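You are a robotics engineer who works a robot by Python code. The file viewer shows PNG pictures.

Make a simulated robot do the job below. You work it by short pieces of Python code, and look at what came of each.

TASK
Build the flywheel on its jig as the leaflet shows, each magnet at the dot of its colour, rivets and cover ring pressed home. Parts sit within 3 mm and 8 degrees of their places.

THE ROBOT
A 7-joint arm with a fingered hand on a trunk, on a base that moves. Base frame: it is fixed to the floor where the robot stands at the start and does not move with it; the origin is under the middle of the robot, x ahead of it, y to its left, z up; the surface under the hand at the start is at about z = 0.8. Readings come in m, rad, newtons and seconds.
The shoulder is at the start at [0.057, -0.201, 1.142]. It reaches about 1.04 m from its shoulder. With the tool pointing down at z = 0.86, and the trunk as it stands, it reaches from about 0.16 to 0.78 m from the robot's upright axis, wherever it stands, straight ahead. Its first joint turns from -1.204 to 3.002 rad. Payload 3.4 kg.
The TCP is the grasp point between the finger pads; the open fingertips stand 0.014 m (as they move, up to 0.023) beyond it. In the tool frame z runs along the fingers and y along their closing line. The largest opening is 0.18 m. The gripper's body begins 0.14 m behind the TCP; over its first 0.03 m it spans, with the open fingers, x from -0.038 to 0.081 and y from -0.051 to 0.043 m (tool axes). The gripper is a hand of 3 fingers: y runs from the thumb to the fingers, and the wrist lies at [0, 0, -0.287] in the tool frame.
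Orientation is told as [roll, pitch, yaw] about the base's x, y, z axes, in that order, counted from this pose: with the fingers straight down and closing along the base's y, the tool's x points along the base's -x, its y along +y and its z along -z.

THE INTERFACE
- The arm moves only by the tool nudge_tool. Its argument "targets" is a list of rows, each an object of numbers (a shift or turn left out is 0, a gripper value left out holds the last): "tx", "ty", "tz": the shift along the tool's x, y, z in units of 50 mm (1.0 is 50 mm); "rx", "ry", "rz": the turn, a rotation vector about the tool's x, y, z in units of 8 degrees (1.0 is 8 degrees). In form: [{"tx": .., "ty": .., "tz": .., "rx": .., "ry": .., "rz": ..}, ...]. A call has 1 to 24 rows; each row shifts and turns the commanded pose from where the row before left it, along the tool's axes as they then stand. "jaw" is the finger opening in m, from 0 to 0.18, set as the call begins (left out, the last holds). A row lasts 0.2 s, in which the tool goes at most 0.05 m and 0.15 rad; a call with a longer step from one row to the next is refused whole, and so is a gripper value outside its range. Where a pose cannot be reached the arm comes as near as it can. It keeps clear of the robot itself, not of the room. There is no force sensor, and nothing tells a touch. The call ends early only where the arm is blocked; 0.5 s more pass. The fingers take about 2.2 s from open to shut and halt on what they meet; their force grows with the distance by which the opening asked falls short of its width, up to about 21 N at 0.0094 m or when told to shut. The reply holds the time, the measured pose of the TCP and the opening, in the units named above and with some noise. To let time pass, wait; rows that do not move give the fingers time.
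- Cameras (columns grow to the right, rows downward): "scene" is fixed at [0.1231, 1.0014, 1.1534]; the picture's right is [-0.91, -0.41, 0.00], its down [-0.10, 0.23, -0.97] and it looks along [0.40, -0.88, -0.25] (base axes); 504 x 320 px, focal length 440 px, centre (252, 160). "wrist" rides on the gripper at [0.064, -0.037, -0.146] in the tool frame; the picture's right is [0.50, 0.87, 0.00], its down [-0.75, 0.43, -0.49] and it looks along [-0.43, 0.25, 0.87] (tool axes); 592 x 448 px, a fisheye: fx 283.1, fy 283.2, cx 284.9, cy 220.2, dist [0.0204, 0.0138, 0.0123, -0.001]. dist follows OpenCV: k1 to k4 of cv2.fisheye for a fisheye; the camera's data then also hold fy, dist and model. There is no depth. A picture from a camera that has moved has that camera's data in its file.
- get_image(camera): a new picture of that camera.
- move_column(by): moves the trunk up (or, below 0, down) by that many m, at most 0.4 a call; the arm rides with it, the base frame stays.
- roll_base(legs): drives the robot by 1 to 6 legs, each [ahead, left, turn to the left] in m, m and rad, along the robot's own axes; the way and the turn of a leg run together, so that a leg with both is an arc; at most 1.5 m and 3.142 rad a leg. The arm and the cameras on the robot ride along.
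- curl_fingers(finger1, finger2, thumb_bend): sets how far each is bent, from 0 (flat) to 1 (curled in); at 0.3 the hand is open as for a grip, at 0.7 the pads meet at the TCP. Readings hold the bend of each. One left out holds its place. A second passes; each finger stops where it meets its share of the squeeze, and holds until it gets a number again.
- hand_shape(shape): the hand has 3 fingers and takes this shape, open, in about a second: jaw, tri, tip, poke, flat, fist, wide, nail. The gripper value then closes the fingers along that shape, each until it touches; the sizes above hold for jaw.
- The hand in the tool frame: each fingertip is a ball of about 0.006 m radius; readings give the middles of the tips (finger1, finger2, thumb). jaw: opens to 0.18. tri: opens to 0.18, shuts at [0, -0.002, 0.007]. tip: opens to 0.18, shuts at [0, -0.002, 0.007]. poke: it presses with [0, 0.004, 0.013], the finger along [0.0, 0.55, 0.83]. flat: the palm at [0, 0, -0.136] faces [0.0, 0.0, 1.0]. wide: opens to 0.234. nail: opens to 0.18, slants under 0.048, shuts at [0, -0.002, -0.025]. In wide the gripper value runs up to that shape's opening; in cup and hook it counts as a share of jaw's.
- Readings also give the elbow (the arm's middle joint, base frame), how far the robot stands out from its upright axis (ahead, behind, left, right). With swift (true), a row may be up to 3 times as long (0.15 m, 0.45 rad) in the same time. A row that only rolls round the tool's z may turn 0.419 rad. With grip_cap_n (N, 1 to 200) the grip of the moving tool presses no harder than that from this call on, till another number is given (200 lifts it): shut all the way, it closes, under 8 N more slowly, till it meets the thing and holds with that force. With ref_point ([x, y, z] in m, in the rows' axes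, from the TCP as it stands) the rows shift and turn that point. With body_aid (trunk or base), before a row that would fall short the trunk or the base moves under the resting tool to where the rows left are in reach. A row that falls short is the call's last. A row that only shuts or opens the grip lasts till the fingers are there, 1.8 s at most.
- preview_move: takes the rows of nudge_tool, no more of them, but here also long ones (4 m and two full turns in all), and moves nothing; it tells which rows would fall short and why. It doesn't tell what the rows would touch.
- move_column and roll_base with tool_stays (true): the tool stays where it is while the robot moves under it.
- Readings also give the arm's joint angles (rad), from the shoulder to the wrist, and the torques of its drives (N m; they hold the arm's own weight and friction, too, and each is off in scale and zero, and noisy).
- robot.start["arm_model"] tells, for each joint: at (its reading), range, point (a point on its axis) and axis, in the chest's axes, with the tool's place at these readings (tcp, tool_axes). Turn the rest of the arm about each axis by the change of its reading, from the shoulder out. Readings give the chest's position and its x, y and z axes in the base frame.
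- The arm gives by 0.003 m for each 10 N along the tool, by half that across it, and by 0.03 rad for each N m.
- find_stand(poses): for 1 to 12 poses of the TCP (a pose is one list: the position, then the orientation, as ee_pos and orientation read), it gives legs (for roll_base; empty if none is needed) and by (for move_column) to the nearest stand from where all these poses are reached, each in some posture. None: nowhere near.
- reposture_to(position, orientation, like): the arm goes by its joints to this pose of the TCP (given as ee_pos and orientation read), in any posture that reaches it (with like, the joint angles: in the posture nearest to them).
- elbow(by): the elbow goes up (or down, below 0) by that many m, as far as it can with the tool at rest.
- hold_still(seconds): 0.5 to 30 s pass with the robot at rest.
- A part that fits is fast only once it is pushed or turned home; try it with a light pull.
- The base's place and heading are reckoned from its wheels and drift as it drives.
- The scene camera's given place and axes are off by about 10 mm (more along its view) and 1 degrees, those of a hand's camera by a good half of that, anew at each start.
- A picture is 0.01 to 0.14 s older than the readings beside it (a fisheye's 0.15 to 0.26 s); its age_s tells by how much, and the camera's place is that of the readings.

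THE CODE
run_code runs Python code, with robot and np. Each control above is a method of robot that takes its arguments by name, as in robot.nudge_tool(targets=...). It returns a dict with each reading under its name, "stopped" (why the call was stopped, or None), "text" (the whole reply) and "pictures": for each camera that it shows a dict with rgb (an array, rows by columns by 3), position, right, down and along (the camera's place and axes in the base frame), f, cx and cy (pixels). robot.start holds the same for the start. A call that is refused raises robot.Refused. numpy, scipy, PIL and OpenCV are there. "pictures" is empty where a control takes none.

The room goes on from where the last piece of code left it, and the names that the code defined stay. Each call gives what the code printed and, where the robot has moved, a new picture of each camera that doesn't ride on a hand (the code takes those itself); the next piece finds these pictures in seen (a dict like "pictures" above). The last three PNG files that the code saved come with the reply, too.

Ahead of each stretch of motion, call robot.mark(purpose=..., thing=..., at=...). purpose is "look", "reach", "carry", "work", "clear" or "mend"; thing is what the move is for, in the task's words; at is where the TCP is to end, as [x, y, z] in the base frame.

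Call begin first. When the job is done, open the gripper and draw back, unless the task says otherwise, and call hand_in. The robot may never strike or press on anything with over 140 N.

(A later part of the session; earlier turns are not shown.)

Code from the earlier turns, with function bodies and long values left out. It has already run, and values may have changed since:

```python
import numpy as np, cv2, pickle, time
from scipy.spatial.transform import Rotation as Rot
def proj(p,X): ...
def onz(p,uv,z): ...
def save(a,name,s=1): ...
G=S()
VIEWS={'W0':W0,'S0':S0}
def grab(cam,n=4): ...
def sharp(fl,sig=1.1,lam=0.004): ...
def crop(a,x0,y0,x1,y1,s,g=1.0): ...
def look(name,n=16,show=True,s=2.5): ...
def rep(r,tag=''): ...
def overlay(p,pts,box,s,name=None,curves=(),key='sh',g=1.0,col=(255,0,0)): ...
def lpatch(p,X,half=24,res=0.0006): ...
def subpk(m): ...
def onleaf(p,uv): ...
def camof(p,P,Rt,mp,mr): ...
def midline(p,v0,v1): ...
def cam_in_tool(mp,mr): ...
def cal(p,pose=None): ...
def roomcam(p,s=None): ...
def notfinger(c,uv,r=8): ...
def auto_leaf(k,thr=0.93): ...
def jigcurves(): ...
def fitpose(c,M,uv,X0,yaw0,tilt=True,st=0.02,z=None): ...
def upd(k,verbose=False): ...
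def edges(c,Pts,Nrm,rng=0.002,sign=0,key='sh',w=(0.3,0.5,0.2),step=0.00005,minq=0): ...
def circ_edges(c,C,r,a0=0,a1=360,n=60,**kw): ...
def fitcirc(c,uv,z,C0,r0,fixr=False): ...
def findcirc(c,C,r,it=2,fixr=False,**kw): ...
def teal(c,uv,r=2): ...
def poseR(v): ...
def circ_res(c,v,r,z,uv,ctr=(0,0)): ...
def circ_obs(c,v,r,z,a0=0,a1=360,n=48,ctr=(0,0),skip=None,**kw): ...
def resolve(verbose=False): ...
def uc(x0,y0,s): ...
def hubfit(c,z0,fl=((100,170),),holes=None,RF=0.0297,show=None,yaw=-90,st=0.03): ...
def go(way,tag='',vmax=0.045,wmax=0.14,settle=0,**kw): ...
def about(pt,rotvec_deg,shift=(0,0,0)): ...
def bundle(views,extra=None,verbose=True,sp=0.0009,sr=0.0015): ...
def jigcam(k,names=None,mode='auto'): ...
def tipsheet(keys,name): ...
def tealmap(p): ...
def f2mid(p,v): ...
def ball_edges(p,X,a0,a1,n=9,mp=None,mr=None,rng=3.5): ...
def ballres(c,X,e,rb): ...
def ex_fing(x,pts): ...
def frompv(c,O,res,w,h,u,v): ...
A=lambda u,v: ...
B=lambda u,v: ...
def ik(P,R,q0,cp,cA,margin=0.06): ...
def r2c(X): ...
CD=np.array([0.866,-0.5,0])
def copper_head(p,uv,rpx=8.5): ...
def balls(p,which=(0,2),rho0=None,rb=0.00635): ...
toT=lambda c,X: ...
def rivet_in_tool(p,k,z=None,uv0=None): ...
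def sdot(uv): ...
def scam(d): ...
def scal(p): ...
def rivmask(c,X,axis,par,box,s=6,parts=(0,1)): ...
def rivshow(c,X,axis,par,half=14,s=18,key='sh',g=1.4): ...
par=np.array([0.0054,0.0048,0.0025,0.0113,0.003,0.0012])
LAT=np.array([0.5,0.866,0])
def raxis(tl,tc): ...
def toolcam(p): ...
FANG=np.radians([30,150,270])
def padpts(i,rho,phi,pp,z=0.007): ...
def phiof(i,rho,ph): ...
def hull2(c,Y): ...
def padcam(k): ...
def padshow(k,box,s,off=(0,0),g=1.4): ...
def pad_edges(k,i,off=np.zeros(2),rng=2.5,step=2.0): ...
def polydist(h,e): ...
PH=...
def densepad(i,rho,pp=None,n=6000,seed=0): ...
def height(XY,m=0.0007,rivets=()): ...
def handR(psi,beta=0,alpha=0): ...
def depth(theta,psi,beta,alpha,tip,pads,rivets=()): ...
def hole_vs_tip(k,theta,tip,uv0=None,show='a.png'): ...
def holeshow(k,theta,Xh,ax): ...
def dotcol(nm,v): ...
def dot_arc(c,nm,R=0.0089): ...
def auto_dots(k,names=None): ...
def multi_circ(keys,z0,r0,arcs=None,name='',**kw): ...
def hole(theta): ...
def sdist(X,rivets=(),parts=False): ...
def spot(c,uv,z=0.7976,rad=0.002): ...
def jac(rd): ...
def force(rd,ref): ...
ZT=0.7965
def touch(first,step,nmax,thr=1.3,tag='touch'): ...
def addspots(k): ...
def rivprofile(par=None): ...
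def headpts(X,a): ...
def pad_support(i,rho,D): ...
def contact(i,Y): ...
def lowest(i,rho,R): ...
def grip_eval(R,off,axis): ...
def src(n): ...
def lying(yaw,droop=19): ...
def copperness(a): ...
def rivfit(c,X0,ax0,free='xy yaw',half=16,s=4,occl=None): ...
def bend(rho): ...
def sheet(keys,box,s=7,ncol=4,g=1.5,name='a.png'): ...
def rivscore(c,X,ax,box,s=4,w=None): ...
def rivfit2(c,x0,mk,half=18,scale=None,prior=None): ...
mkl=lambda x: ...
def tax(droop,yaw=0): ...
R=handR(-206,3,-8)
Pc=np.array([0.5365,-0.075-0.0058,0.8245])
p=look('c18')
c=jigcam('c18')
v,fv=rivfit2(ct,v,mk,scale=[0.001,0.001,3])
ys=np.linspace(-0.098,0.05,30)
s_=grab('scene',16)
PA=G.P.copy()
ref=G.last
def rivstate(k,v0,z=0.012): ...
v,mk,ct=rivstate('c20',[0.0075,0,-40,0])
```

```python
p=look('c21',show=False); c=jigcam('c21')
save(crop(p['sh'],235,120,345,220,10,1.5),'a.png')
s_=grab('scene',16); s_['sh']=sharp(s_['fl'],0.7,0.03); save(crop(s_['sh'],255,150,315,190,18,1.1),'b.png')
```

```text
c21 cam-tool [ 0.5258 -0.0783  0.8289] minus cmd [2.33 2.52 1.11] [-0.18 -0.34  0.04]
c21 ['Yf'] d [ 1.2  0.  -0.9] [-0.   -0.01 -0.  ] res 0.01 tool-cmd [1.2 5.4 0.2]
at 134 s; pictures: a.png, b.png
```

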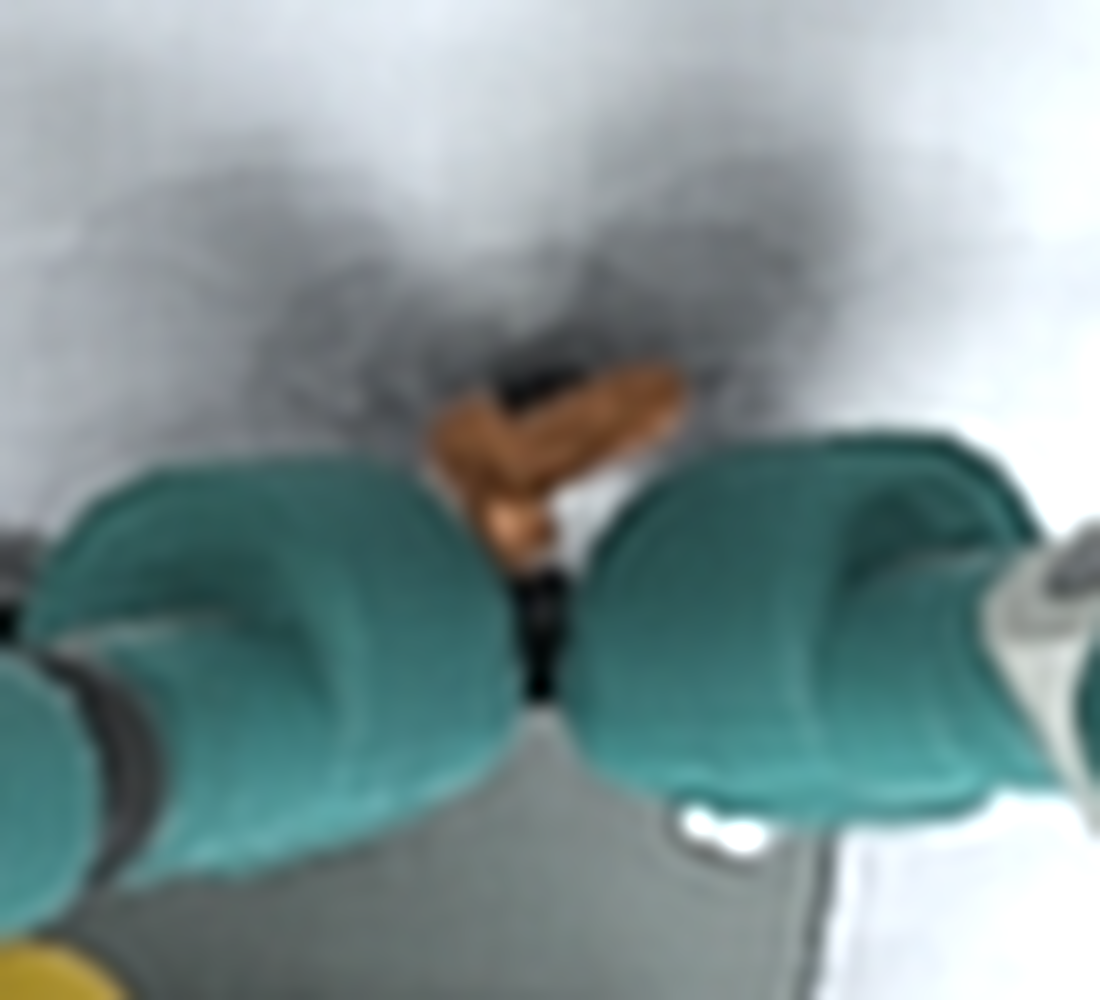

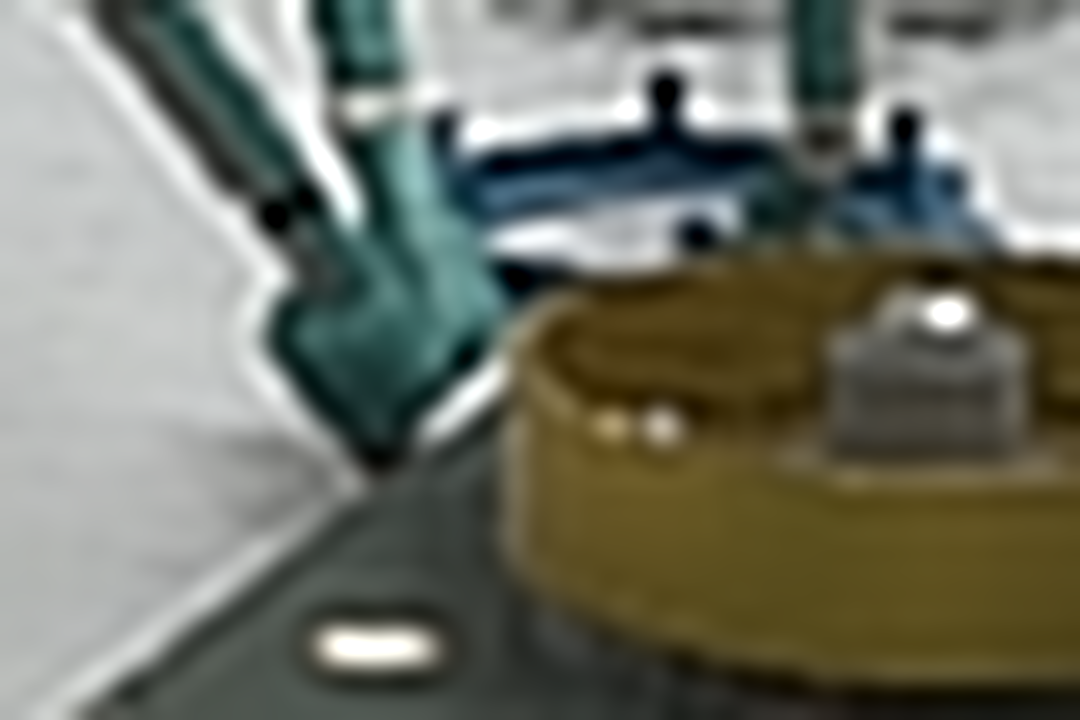

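```python
c=G.cams['c21']
best=None
for yw in(-75,-60,-50):
    X0=onz(c,np.array([284.5,167.5]),ZT+0.0057)
    x_,fv=rivfit2(c,np.array([X0[0],X0[1],yw]),mkl,scale=[0.001,0.001,3]); print(x_,fv)
    if best is None or fv<best[1]: best=(x_,fv)
x=best[0]
im=overlay(c,[],(255,140,335,215),13,curves=[np.c_[0*ys+0.5205,ys,0*ys+z] for z in(ZT,0.8095)],g=1.5)
for q in rivmask(c,*mkl(x),par,(255,140,335,215),13)[1]: cv2.polylines(im,[np.round(q*16).astype(np.int32)],True,(0,255,0),1,cv2.LINE_AA,4)
save(im,'a.png')
save(crop(VIEWS['c21']['sh'],0,0,592,448,2.5),'b.png')
```

```text
[  0.53421135  -0.07346153 -67.18529068] 16.524185225445354
[  0.53415153  -0.07345043 -66.52842915] 16.50817200696682
[  0.53412352  -0.07338851 -66.83778122] 16.61980899145276
at 134 s; pictures: a.png, b.png
```

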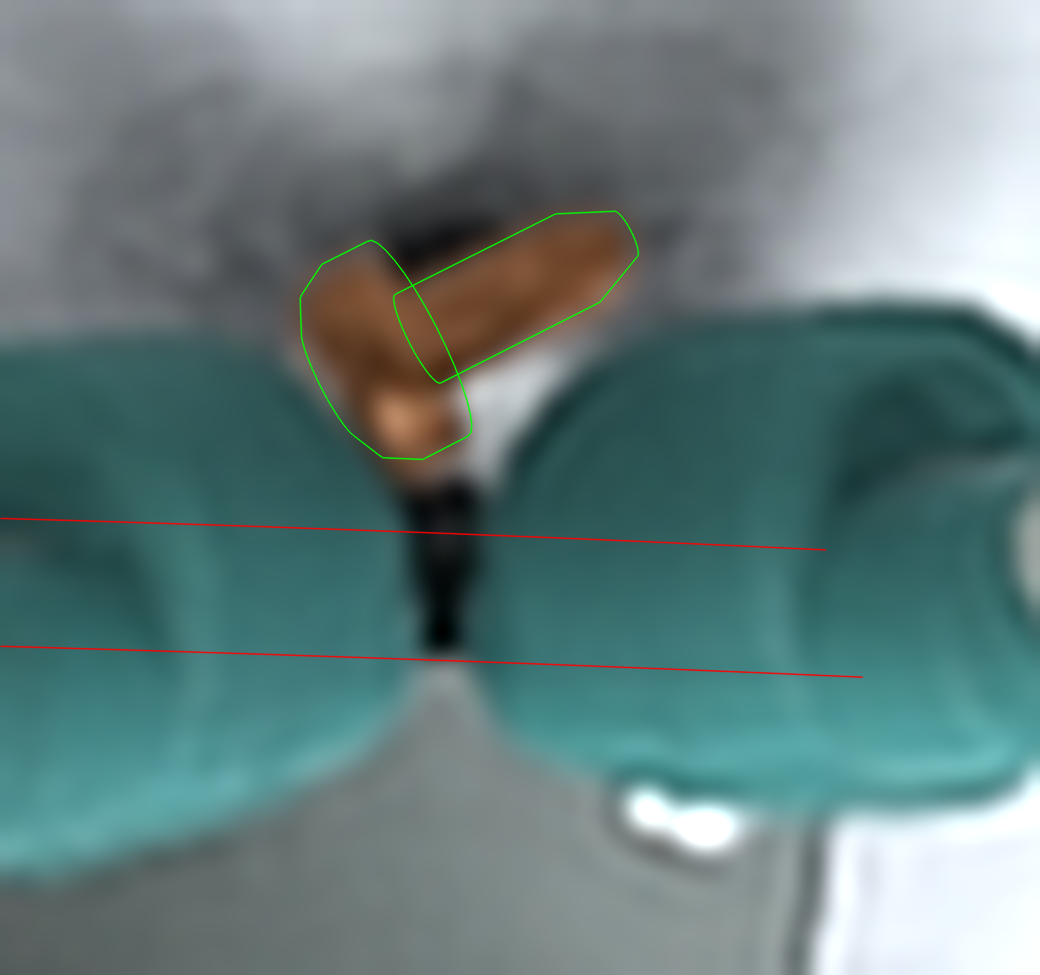

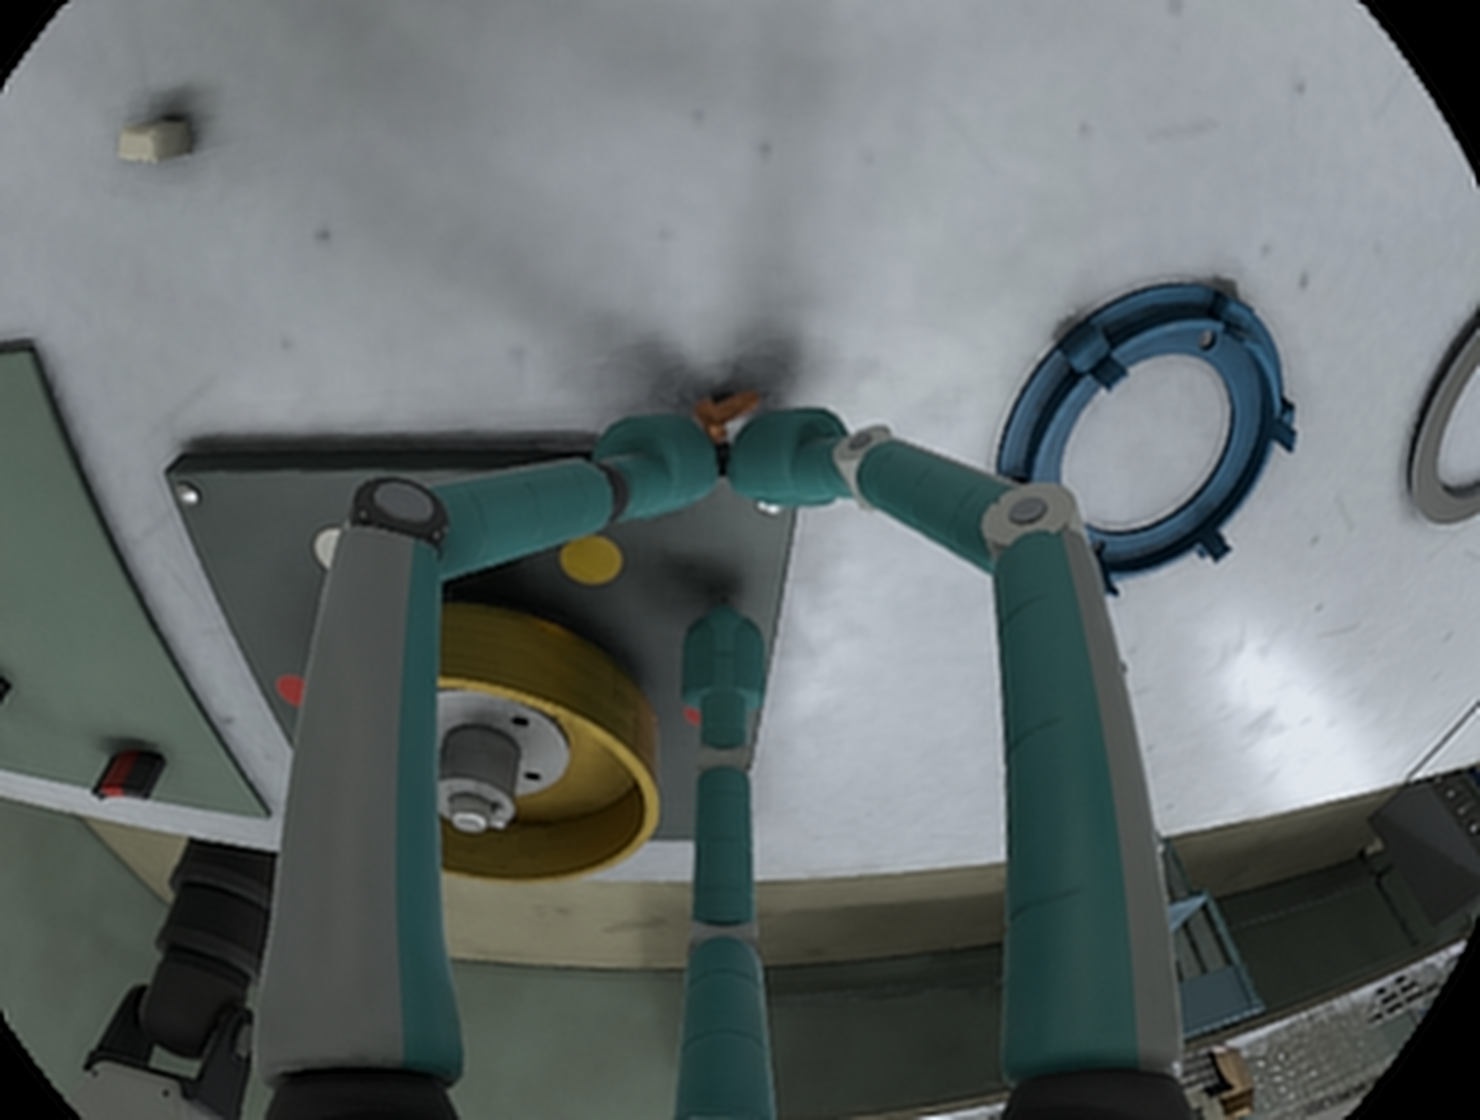

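```python
def fingerpts(i,rho,n=1500):
    """pad, ball and the link above them (tool frame)"""
    Y=densepad(i,rho,n=n); phi=phiof(i,rho,PH); u=np.array([np.cos(FANG[i]),np.sin(FANG[i]),0]); w=np.array([-u[1],u[0],0]); ez=np.array([0,0,1.])
    a=-u*np.sin(phi)+ez*np.cos(phi); nn=-u*np.cos(phi)-ez*np.sin(phi); C=u*rho+ez*0.007-nn*0.00535; t=np.linspace(0,2*np.pi,16,endpoint=False)
    L=[C-a*s+0.0085*(np.cos(t)[:,None]*nn+np.sin(t)[:,None]*w) for s in np.arange(0.02,0.062,0.003)]
    return np.vstack([Y]+L)
def sdbox(X,lo,hi):
    d=np.maximum(np.array(lo)-X,X-np.array(hi)); return np.linalg.norm(np.maximum(d,0),axis=1)+np.minimum(d.max(1),0)
def sdcyl(X,c,r,z1):
    dr=np.hypot(X[:,0]-c[0],X[:,1]-c[1])-r; dz=X[:,2]-z1; return np.where((dr>0)&(dz>0),np.hypot(dr,dz),np.maximum(dr,dz))
def clearance(T,R,rhos,extra=None,lim=0.008):
    out=[]
    for i,rho in enumerate(rhos):
        X=T+fingerpts(i,rho*1e-3)@R.T
        D=dict(bench=X[:,2]-ZT,plate=sdbox(X,(0.3306,-0.0981,0.7),(0.5205,0.0919,0.8095)),cup=sdcyl(X,G.jig,0.0585,0.8491),ring=sdcyl(X,(0.52,-0.208),0.056,0.822),mat=sdbox(X,(0.31,0.139,0.7),(0.56,0.45,0.7997)),rack=sdbox(X,(0.513,0.208,0.7),(0.537,0.39,0.8166)))
        if extra: D.update({k:f(X) for k,f in extra.items()})
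        out.append({k:round(float(v.min())*1e3,1) for k,v in D.items() if v.min()<lim})
    return out
def ballpos(i,rho): return np.array([np.cos(FANG[i])*rho*1e-3,np.sin(FANG[i])*rho*1e-3,0.007])
for be,al in((8,-15),(6,-13),(5,-10),(3,-8)):
  for r2 in(41,55):
    R=handR(-206,be,al); rh=(40,r2,9)
    for B in([0.5345,-0.057],[0.5345,-0.088]):
        low=lowest(2,0.009,R); T=np.r_[B,0]-R@ballpos(2,9); T[2]=ZT+0.001+low
        print(be,al,r2,np.round(T,4),'ball z',round((T+R@ballpos(2,9))[2]-ZT,4),clearance(T,R,rh))
```

```text
8 -15 41 [ 0.5326 -0.0638  0.8188] ball z 0.0133 [{'bench': 4.5}, {'plate': 4.9}, {'bench': 0.9, 'plate': 5.3}]
8 -15 41 [ 0.5326 -0.0948  0.8188] ball z 0.0133 [{'bench': 4.5}, {'plate': 4.9}, {'bench': 0.9, 'plate': 5.3}]
8 -15 55 [ 0.5326 -0.0638  0.8188] ball z 0.0133 [{'bench': 4.5}, {'cup': 6.4}, {'bench': 0.9, 'plate': 5.3}]
8 -15 55 [ 0.5326 -0.0948  0.8188] ball z 0.0133 [{'bench': 4.5}, {}, {'bench': 0.9, 'plate': 5.3}]
6 -13 41 [ 0.5323 -0.0641  0.818 ] ball z 0.0129 [{'bench': 3.1}, {'plate': 2.5}, {'bench': 0.9, 'plate': 5.4}]
6 -13 41 [ 0.5323 -0.0951  0.818 ] ball z 0.0129 [{'bench': 3.1}, {'plate': 2.5}, {'bench': 0.9, 'plate': 5.4}]
6 -13 55 [ 0.5323 -0.0641  0.818 ] ball z 0.0129 [{'bench': 3.1}, {'plate': 6.7, 'cup': 6.7}, {'bench': 0.9, 'plate': 5.4}]
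6 -13 55 [ 0.5323 -0.0951  0.818 ] ball z 0.0129 [{'bench': 3.1}, {'plate': 6.7}, {'bench': 0.9, 'plate': 5.4}]
5 -10 41 [ 0.5318 -0.0643  0.8174] ball z 0.0126 [{'bench': 3.0}, {'plate': -0.8}, {'bench': 0.9, 'plate': 5.4}]
5 -10 41 [ 0.5318 -0.0953  0.8174] ball z 0.0126 [{'bench': 3.0}, {'plate': -0.7}, {'bench': 0.9, 'plate': 5.4}]
5 -10 55 [ 0.5318 -0.0643  0.8174] ball z 0.0126 [{'bench': 3.0}, {'plate': 2.7, 'cup': 6.2}, {'bench': 0.9, 'plate': 5.4}]
5 -10 55 [ 0.5318 -0.0953  0.8174] ball z 0.0126 [{'bench': 3.0}, {'plate': 2.7}, {'bench': 0.9, 'plate': 5.4}]
3 -8 41 [ 0.5316 -0.0646  0.8166] ball z 0.0122 [{'bench': 1.6}, {'plate': -3.3}, {'bench': 1.0, 'plate': 5.4}]
3 -8 41 [ 0.5316 -0.0956  0.8166] ball z 0.0122 [{'bench': 1.6}, {'plate': -2.5}, {'bench': 1.0, 'plate': 5.4}]
3 -8 55 [ 0.5316 -0.0646  0.8166] ball z 0.0122 [{'bench': 1.6}, {'plate': -0.3, 'cup': 6.2}, {'bench': 1.0, 'plate': 5.4}]
3 -8 55 [ 0.5316 -0.0956  0.8166] ball z 0.0122 [{'bench': 1.6}, {'plate': -0.1}, {'bench': 1.0, 'plate': 5.4}]
at 134 s; pictures: none, as the robot has not moved
```

```python
R=handR(-206,7,-14); TC=np.array([0.0003,0.0056,0.0005])
T=np.r_[0.5345,-0.0560,0]-R@ballpos(2,9); T[2]=ZT+0.0012+lowest(2,0.009,R); Pc=T-TC
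robot.mark(purpose='mend',thing='fallen rivet: push it clear of the jig plate',at=[float(v) for v in Pc+[0,-0.028,0]])
go([(G.P+[0.002,0.002,0.005],None),(np.r_[Pc[:2],0.8335],R,0.01)],'behind')
r=robot.curl_fingers(finger1=bend(40)); rep(r,'open f1')
go([(Pc,None,0.006)],'down',settle=2)
p=look('c22',show=False); c=jigcam('c22'); P_,R_=c['tool']; print(np.round(P_,4),np.round(T,4))
x,fv=rivfit2(c,x,mkl,scale=[0.001,0.001,3]); print(x,fv, 'ball',P_+R_@balls(p,(2,))[2])
save(rivshow(c,*mkl(x),par,half=45,s=10,g=1.5),'a.png')
```

```text
behind t=135.6 pos=[ 0.5344 -0.0673  0.8362] err_mm=[2.3 1.3 2.7] rpy=[ 13.1  -8.5 153.4] rerr=[ 0.03 -0.03  0.36] w=0.0001 stop=None
   q [1.817, 0.899, -1.847, 1.346, 1.651, -1.682, 2.447] tips [[0.0071, 0.0037, 0.0081], [-0.0353, 0.0226, 0.008], [0.0001, -0.0083, 0.0074]] bend [0.69, 0.54, 0.69]
open f1 t=136.9 pos=[ 0.5346 -0.0673  0.8361] err_mm=[2.5 1.3 2.6] rpy=[ 13.1  -8.4 153.4] rerr=[-0.02 -0.13  0.36] w=0.0166 stop=None
   q [1.817, 0.901, -1.847, 1.347, 1.649, -1.682, 2.449] tips [[0.0221, 0.0129, 0.0087], [-0.0353, 0.0226, 0.008], [0.0001, -0.0083, 0.0074]] bend [0.61, 0.54, 0.69]
down t=138.1 pos=[ 0.5357 -0.0654  0.8198] err_mm=[3.6 3.2 1.7] rpy=[ 13.1  -8.4 153.4] rerr=[-0.02 -0.13  0.36] w=0.0291 stop=None
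   q [1.789, 0.899, -1.847, 1.346, 1.639, -1.658, 2.45] tips [[0.0343, 0.0205, 0.007], [-0.0353, 0.0226, 0.008], [0.0001, -0.0083, 0.0074]] bend [0.55, 0.54, 0.69]
c22 cam-tool [ 0.5338 -0.0653  0.8182] minus cmd [1.7  3.31 0.11] [ 0.03 -0.18  0.41]
c22 ['Yf'] d [ 0.8 -0.4 -0.8] [-0. -0.  0.] res 0.01 tool-cmd [ 0.1  5.7 -0.7]
[ 0.5322 -0.0628  0.8174] [ 0.5324 -0.063   0.8186]
[  0.5317194   -0.07383078 -59.64870468] 29.359073395984773 ball [ 0.53410778 -0.05626655  0.80875283]
at 138 s; pictures: scene, a.png
```

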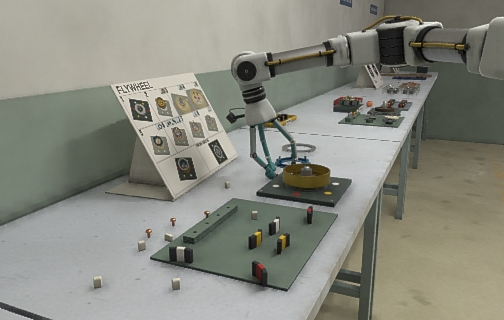

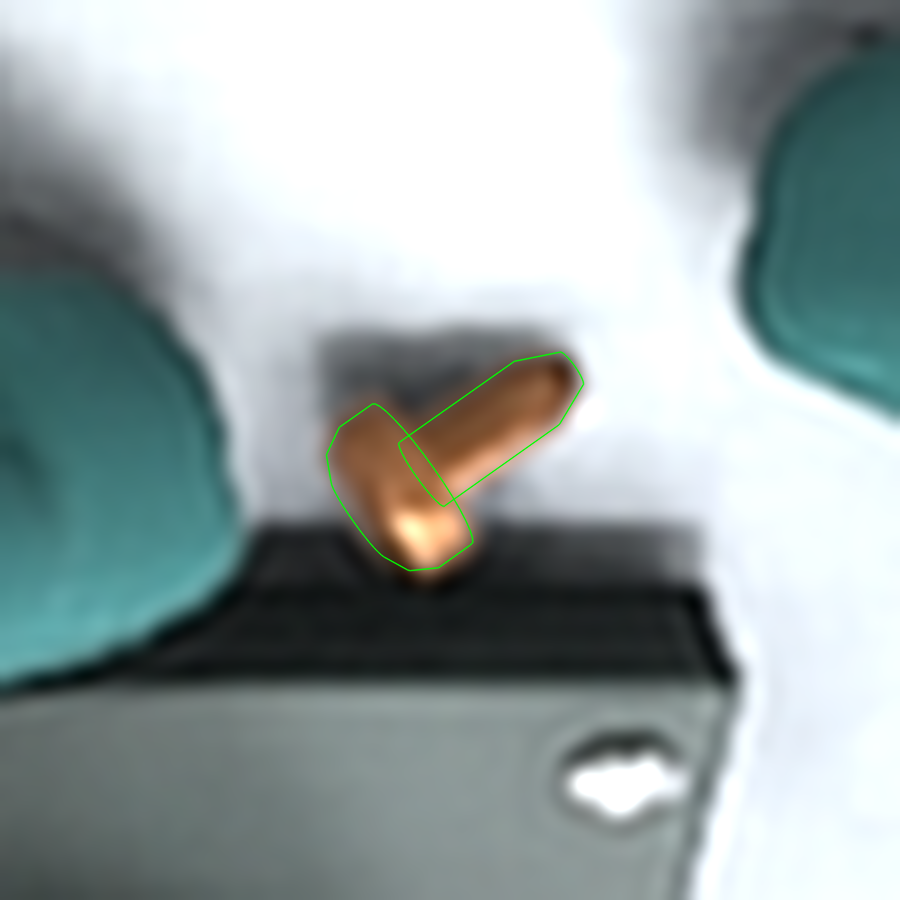

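```python
ref=G.last
go([(G.P+[-0.001,-0.007,0],None,0.005),(G.P+[-0.001,-0.020,0],None,0.003)],'push',settle=2); print(force(G.last,ref))
p=look('c23',show=False); c=jigcam('c23'); P_,R_=c['tool']; print(np.round(P_,4))
def findlying(c,uv0,yaws):
    X0=onz(c,np.array(uv0,float),ZT+0.0057); res=[rivfit2(c,np.array([X0[0],X0[1],yw]),mkl,scale=[0.001,0.001,4]) for yw in yaws]
    return min(res,key=lambda t:t[1])
x,fv=findlying(c,(294,190),(-60,-30,0)); print(x,fv, 'ball',P_+R_@balls(p,(2,))[2])
save(rivshow(c,*mkl(x),par,half=45,s=10,g=1.5),'a.png')
```

```text
push t=140.0 pos=[ 0.5336 -0.0861  0.8204] err_mm=[2.5 2.5 2.3] rpy=[ 13.1  -8.5 153.4] rerr=[ 0.03 -0.03  0.36] w=0.0291 stop=None
   q [1.784, 0.909, -1.843, 1.309, 1.628, -1.66, 2.403] tips [[0.0343, 0.0205, 0.007], [-0.0353, 0.0226, 0.008], [0.0001, -0.0083, 0.0074]] bend [0.55, 0.54, 0.69]
[-0.   0.3 -0.1]
c23 cam-tool [ 0.5334 -0.0849  0.8188] minus cmd [2.26 3.71 0.7 ] [ 0.16 -0.05  0.29]
c23 ['Yf'] d [ 1.  -0.3 -1.1] [-0.01 -0.01 -0.  ] res 0.01 tool-cmd [ 0.9  6.2 -0.4]
[ 0.532  -0.0823  0.8177]
[  0.53361838  -0.08531412 -64.23540018] 22.621680354040237 ball [ 0.53394166 -0.07562676  0.80900446]
at 140 s; pictures: scene, a.png
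```

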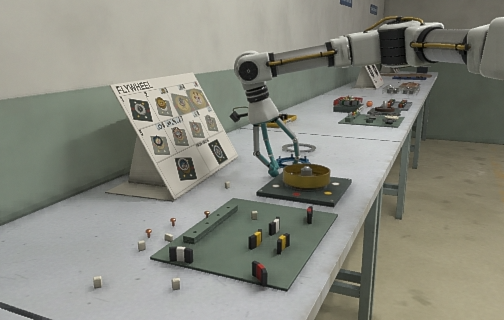

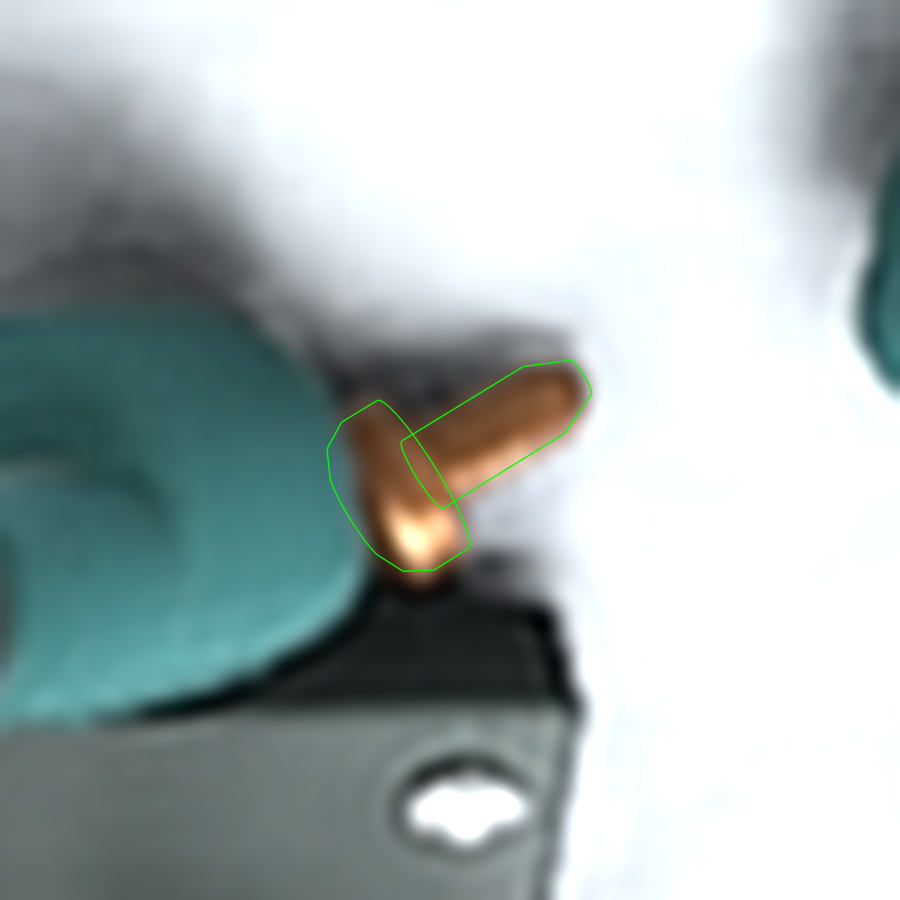

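```python
d=np.array([np.cos(np.radians(-58)),np.sin(np.radians(-58)),0])
Pe=G.P+[-0.0015,0,0]+d*0.032
robot.mark(purpose='mend',thing='fallen rivet: push it clear of the jig plate',at=[float(v) for v in Pe])
go([(G.P+[-0.0015,-0.0005,0],None),(Pe,None,0.004)],'push',settle=2); print(force(G.last,ref))
p=look('c24',show=True); c=jigcam('c24'); P_,R_=c['tool']; print(np.round(P_,4))
x,fv=findlying(c,(294,190),(-90,-60,-30)); print(x,fv, 'ball',P_+R_@balls(p,(2,))[2])
save(rivshow(c,*mkl(x),par,half=45,s=10,g=1.5),'a.png')
```

```text
push t=142.6 pos=[ 0.5505 -0.1132  0.8203] err_mm=[3.9 2.5 2.2] rpy=[ 13.1  -8.5 153.4] rerr=[ 0.03 -0.03  0.36] w=0.0291 stop=None
   q [1.763, 0.866, -1.833, 1.155, 1.62, -1.658, 2.295] tips [[0.0343, 0.0205, 0.007], [-0.0353, 0.0226, 0.008], [0.0001, -0.0083, 0.0074]] bend [0.55, 0.54, 0.69]
[-0.   0.1 -1.2]
c24 cam-tool [ 0.5484 -0.1128  0.8195] minus cmd [1.86 2.9  1.39] [ 0.09 -0.12  0.29]
c24 ['Yf', 'Wf', 'Rr'] d [ 2.1 -0.4 -1.4] [-0.03  0.02  0.01] res 0.07 tool-cmd [ 1.6  5.4 -0.1]
[ 0.5482 -0.1103  0.818 ]
[   0.54532472   -0.11255328 -110.20127566] 2.4479762134180563 ball [ 0.5495825  -0.10472917  0.80964503]
at 143 s; pictures: scene, c24.png, a.png
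```

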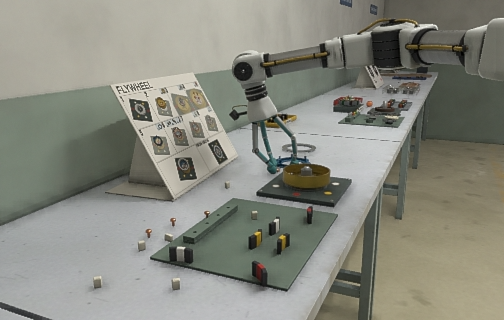

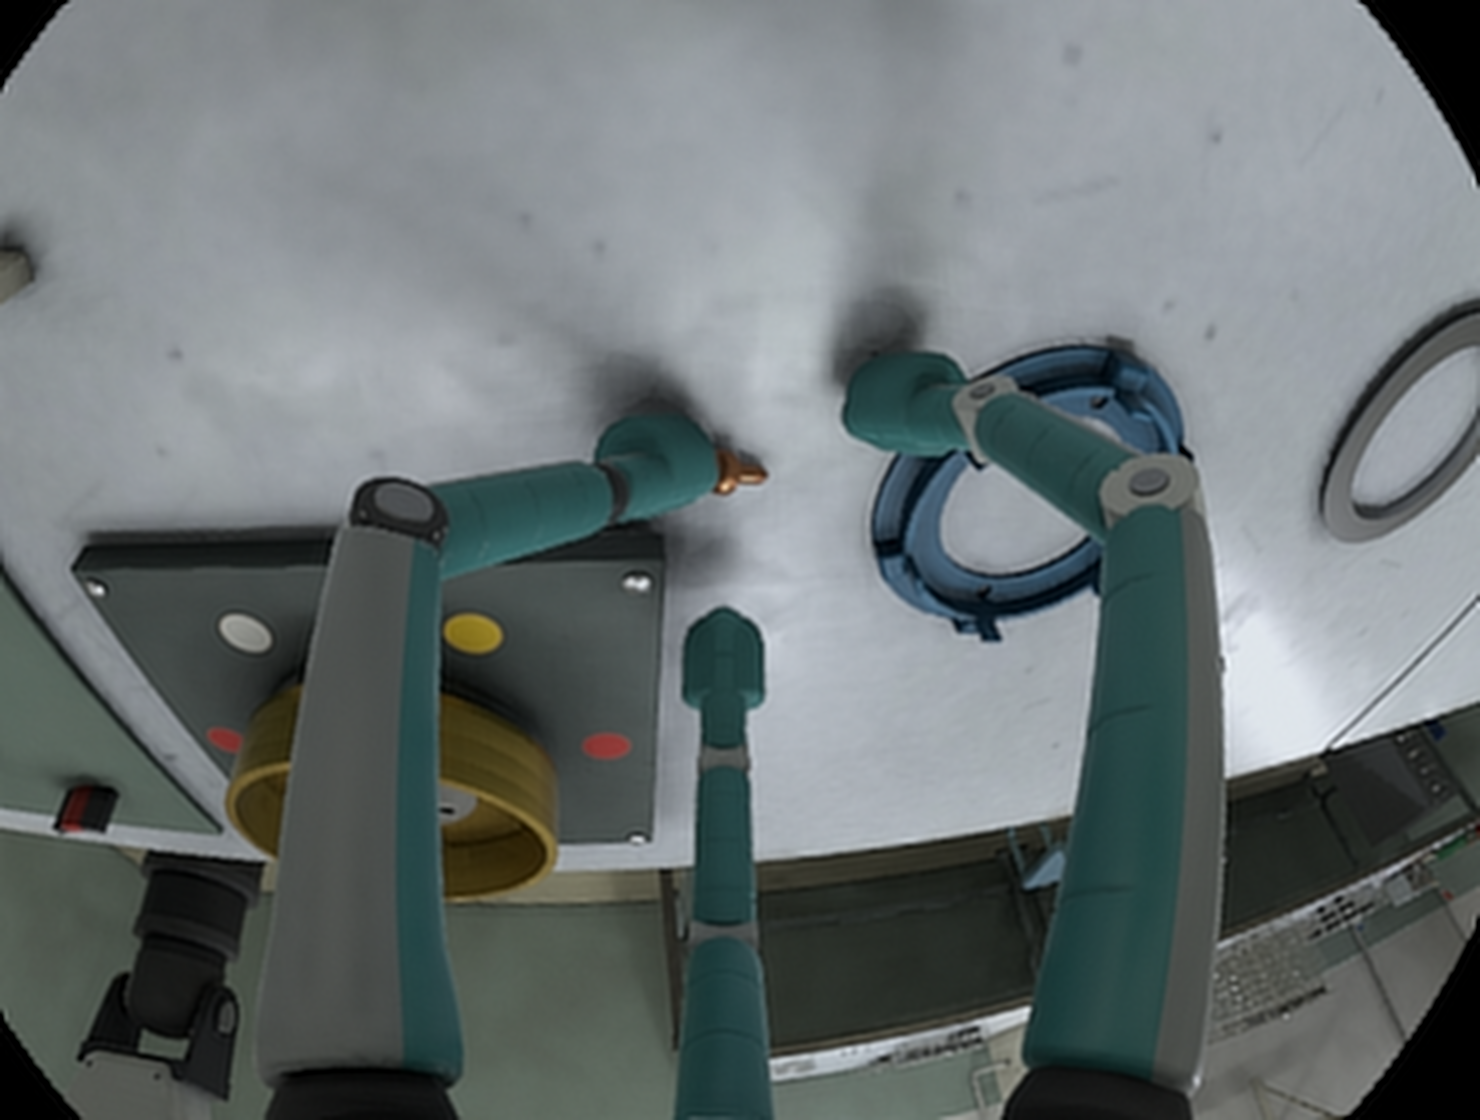

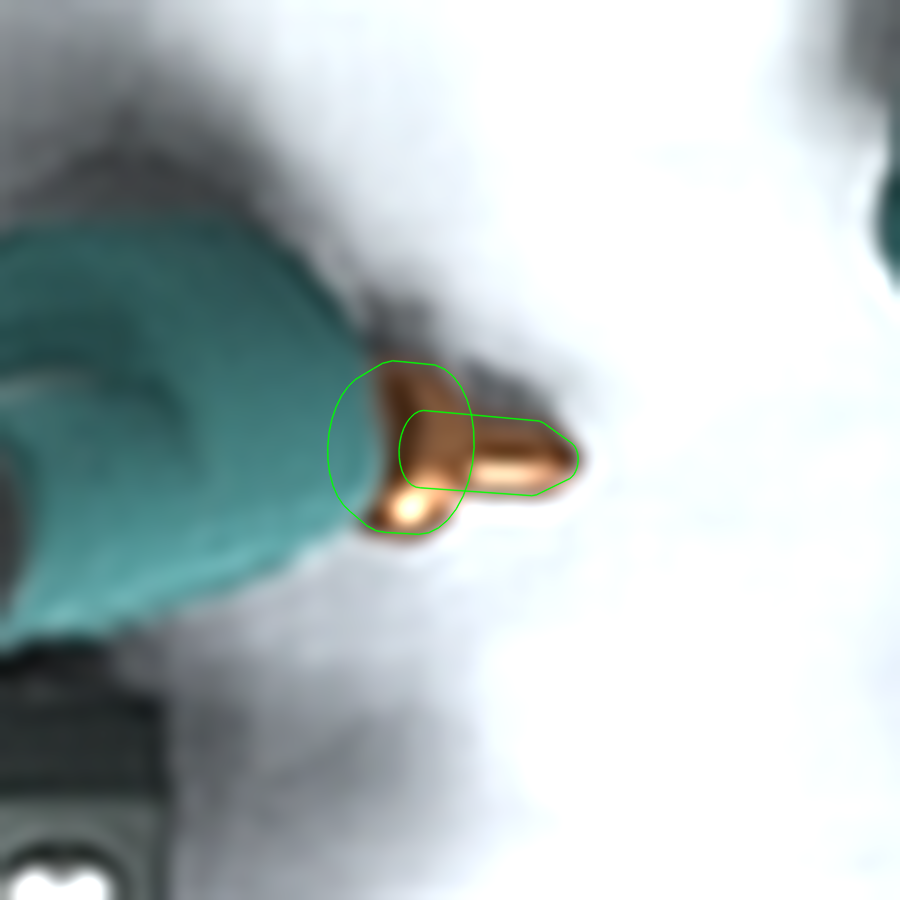

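```python
def mkrows(way,P0=None,Rr=None,vmax=0.045,wmax=0.14,ease=True):
    """way: list of (P,R[,vmax[,wmax]]); straight segments"""
    P=G.P.copy() if P0 is None else np.array(P0,float); R=G.R.copy() if Rr is None else Rr.copy()
    poses=[]
    for w in way:
        P1=np.array(w[0],float); R1=R if w[1] is None else w[1]; v=w[2] if len(w)>2 else vmax; wm=w[3] if len(w)>3 else wmax
        rv=Rot.from_matrix(R.T@R1).as_rotvec(); d=np.linalg.norm(P1-P)
        n=max(1,int(np.ceil(max(d/v,np.linalg.norm(rv)/wm)-1e-9)))
        for i in range(1,n+1):
            s=i/n; poses.append((P+(P1-P)*s,R@Rot.from_rotvec(rv*s).as_matrix()))
        P,R=P1,R1
    return poses
def rollz(R,deg): return R@Rot.from_rotvec([0,0,-np.radians(deg)]).as_matrix()   # deg: about the base's up
X1=np.array([x[0]-0.001,x[1],ZT+0.0057]); psi=x[2]+150
R=handR(psi,3,-5); T=X1-R@(CD*0.0066+np.array([0,0,0.012])); Pc=T-TC; Pc[2]=0.828
tot=psi+206; Rs=rollz(R,-tot)
print(np.round(T,4),psi,np.degrees(Rot.from_matrix(G.R.T@Rs).as_rotvec()),clearance(np.r_[T[:2],0.8155],R,(17.5,17.5,17.5)))
zup=0.842
way=[(G.P+[0.001,0.003,0.006],None,0.008),(np.r_[Pc[:2],zup],Rs,0.01),(np.r_[Pc[:2],zup],rollz(Rs,tot/2),0.02,0.40),(np.r_[Pc[:2],zup-0.004],R,0.02,0.40),(Pc,None,0.007)]
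robot.mark(purpose='mend',thing='fallen rivet',at=[float(v) for v in np.r_[Pc[:2],0.8148]])
try:
    go(way,'turn',settle=2,jaw=0.023)
    p=look('c25',show=False); c=jigcam('c25'); P_,R_=c['tool']; print(np.round(P_,4))
    x,fv=findlying(c,proj(c,X1),(x[2],)); print(x,fv)
    save(rivshow(c,*mkl(x),par,half=45,s=10,g=1.5),'a.png')
except robot.Refused as e: print('refused',e)
```

```text
[ 0.5468 -0.1076  0.8147] 39.798724337966235 [17.70668517  5.15252308 -0.74992691] [{'bench': 0.0, 'plate': 1.6}, {'bench': 2.3}, {'bench': 0.1}]
turn t=146.6 pos=[ 0.5499 -0.1097  0.8289] err_mm=[3.4 3.5 0.9] rpy=[ 5.1 -2.9 39.6] rerr=[ 0.02 -0.03 -0.08] w=0.0222 stop=None
   q [1.705, 1.082, -1.621, 1.316, 1.681, -1.524, -2.037] tips [[0.0152, 0.0084, 0.0081], [-0.0158, 0.009, 0.0075], [0.0002, -0.0185, 0.0089]] bend [0.65, 0.65, 0.65]
c25 cam-tool [ 0.5483 -0.1101  0.8281] minus cmd [1.79 3.13 0.07] [-0.02 -0.01  0.13]
c25 ['L5', 'L6', 'L7', 'Yf', 'Wf', 'Wn', 'Rr'] d [ 1.3 -1.5  0.1] [ 0.15 -0.03 -0.  ] res 0.31 tool-cmd [0.7 4.5 0.1]
[ 0.5473 -0.1087  0.8281]
[ 5.48601512e-01 -1.13065688e-01 -1.17063852e+02] 6.108596775883841
at 147 s; pictures: scene, a.png
```

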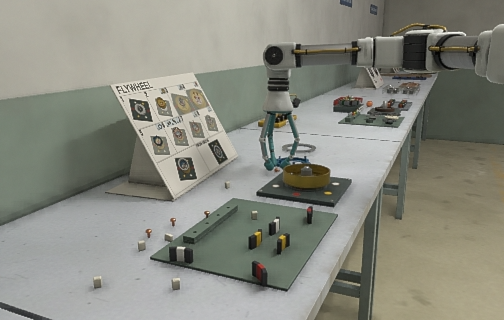

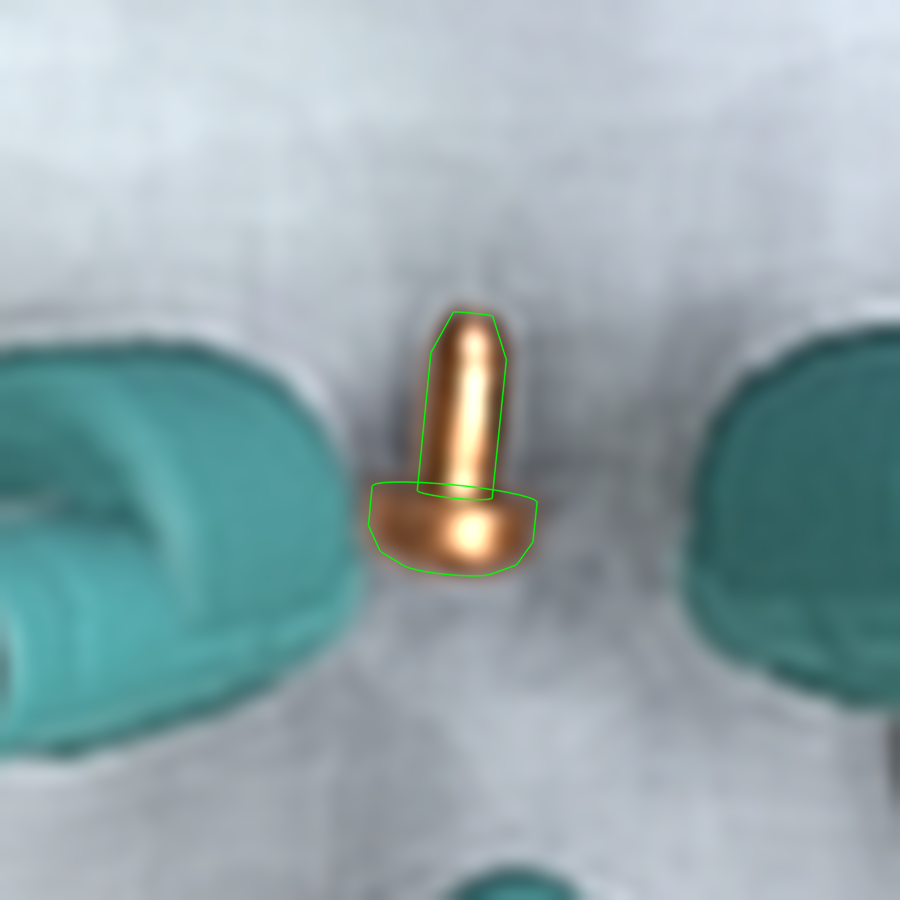

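```python
X1=np.array([x[0],x[1],ZT+0.0057]); psi=x[2]+150
R=handR(psi,3,-5); T=X1-R@(CD*0.0068+np.array([0,0,0.012])); Pc=T-(P_-G.P); print(np.round(T,4),clearance(np.r_[T[:2],0.8155],R,(17.5,17.5,17.5)))
r=go([(np.r_[Pc[:2],0.823],R,0.006),(np.r_[Pc[:2],0.8175],None,0.006)],'down',settle=1); ref=r
r=go([(np.r_[Pc[:2],0.8148],None)],'touch',settle=2); print(force(r,ref))
p=look('c26',show=False); ct=toolcam(p)
mk=lambda v:(CD*v[0]+LAT*v[1]+np.array([0,0,0.012]),tax(14,v[2]))
v,fv=rivfit2(ct,np.array([0.006,0,0.]),mk,scale=[0.001,0.001,3]); print(np.round(v*[1e3,1e3,1],1),round(fv,1),{i:np.round(b*1e3,1) for i,b in balls(p).items()})
save(rivshow(ct,*mk(v),par,half=40,s=10),'a.png')
```

```text
[ 0.5518 -0.1083  0.8147] [{'bench': 0.0, 'plate': 0.7}, {'bench': 2.3}, {'bench': 0.1}]
down t=147.6 pos=[ 0.5533 -0.111   0.8188] err_mm=[2.3 1.7 1.3] rpy=[ 4.8 -2.7 33.2] rerr=[-0.31 -0.05  0.35] w=0.0222 stop=None
   q [1.684, 1.079, -1.618, 1.312, 1.67, -1.494, -1.922] tips [[0.0152, 0.0084, 0.0081], [-0.0158, 0.009, 0.0075], [0.0002, -0.0185, 0.0089]] bend [0.65, 0.65, 0.65]
touch t=148.3 pos=[ 0.5547 -0.1103  0.8158] err_mm=[3.7 2.4 1. ] rpy=[ 4.8 -2.8 33.2] rerr=[-0.25 -0.14  0.35] w=0.0222 stop=None
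   q [1.679, 1.077, -1.618, 1.311, 1.669, -1.491, -1.922] tips [[0.0152, 0.0084, 0.0081], [-0.0158, 0.009, 0.0075], [-0.0001, -0.0177, 0.0062]] bend [0.65, 0.65, 0.65]
[ 0.1 -0.   0.7]
c26 cam-tool [ 0.5544 -0.1096  0.8155] minus cmd [3.35 3.11 0.71] [-0.24 -0.09  0.24]
[ 6.7 -0.1  0.2] 10.3 {0: array([16. ,  9.2,  7. ]), 2: array([ -0. , -17.9,   7. ])}
at 148 s; pictures: scene, a.png
```

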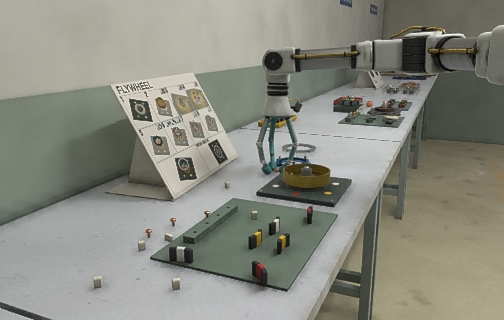

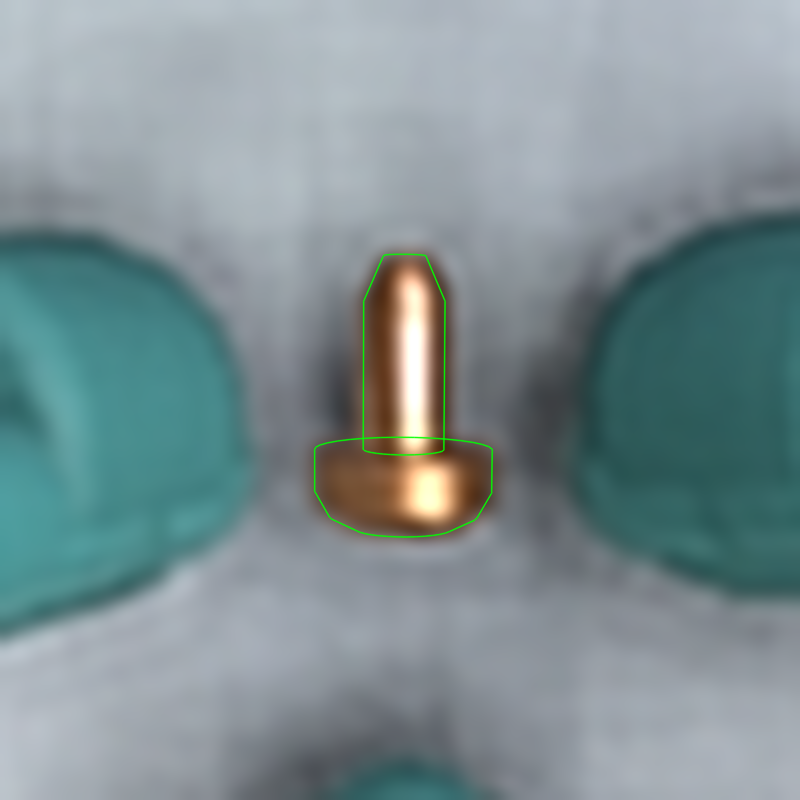

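```python
r=go([(G.P+[0,0,-0.001],None)],'touch',settle=1); print(force(r,ref))
r=robot.curl_fingers(finger1=bend(9.5),thumb_bend=bend(9.7)); rep(r,'pinch'); print(force(r,ref))
p=look('c27',show=False)
r=go([(G.P+[0.002,0,0.007],None,0.0035)],'lift',settle=2)
p=look('c28',show=False); ct=toolcam(p)
v,fv=rivfit2(ct,v,mk,scale=[0.001,0.001,3]); print(np.round(v*[1e3,1e3,1],1),round(fv,1),{i:np.round(b*1e3,1) for i,b in balls(p).items()})
sheet(['c26','c27','c28'],(258,150,318,210),8,3,1.3)
```

```text
touch t=148.9 pos=[ 0.5544 -0.11    0.8155] err_mm=[3.4 2.7 1.7] rpy=[ 4.8 -2.7 33. ] rerr=[-0.32 -0.05  0.18] w=0.0227 stop=None
   q [1.679, 1.079, -1.618, 1.314, 1.669, -1.489, -1.92] tips [[0.0152, 0.0084, 0.0081], [-0.0158, 0.009, 0.0075], [-0.0001, -0.0177, 0.0062]] bend [0.65, 0.65, 0.65]
[0.4 0.1 2.6]
pinch t=150.2 pos=[ 0.5545 -0.1103  0.8163] err_mm=[3.5 2.4 2.5] rpy=[ 4.7 -2.7 33. ] rerr=[-0.41 -0.11  0.17] w=0.006 stop=None
   q [1.679, 1.079, -1.618, 1.314, 1.667, -1.489, -1.92] tips [[0.0056, 0.0039, 0.0074], [-0.0158, 0.009, 0.0075], [0.0, -0.0162, 0.0079]] bend [0.69, 0.65, 0.67]
[ 0.9 -0.8  3.6]
c27 cam-tool [ 0.5534 -0.1103  0.8173] minus cmd [2.31 2.45 3.52] [-0.39 -0.11  0.23]
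lift t=152.4 pos=[ 0.5571 -0.109   0.8215] err_mm=[4.1 3.7 0.7] rpy=[ 4.9 -2.8 33.2] rerr=[-0.2  -0.11  0.35] w=0.0061 stop=None
   q [1.684, 1.072, -1.613, 1.302, 1.67, -1.501, -1.923] tips [[0.0038, 0.0072, 0.008], [-0.0158, 0.009, 0.0075], [-0.0006, -0.0141, 0.0097]] bend [0.7, 0.65, 0.69]
c28 cam-tool [ 0.555  -0.1082  0.8203] minus cmd [ 1.95  4.51 -0.46] [-0.14 -0.07  0.34]
[ 5.1 -1.1 20.9] 8.6 {0: array([7.9, 4.5, 7. ]), 2: array([ -0. , -15.1,   7. ])}
at 152 s; pictures: scene, a.png
```

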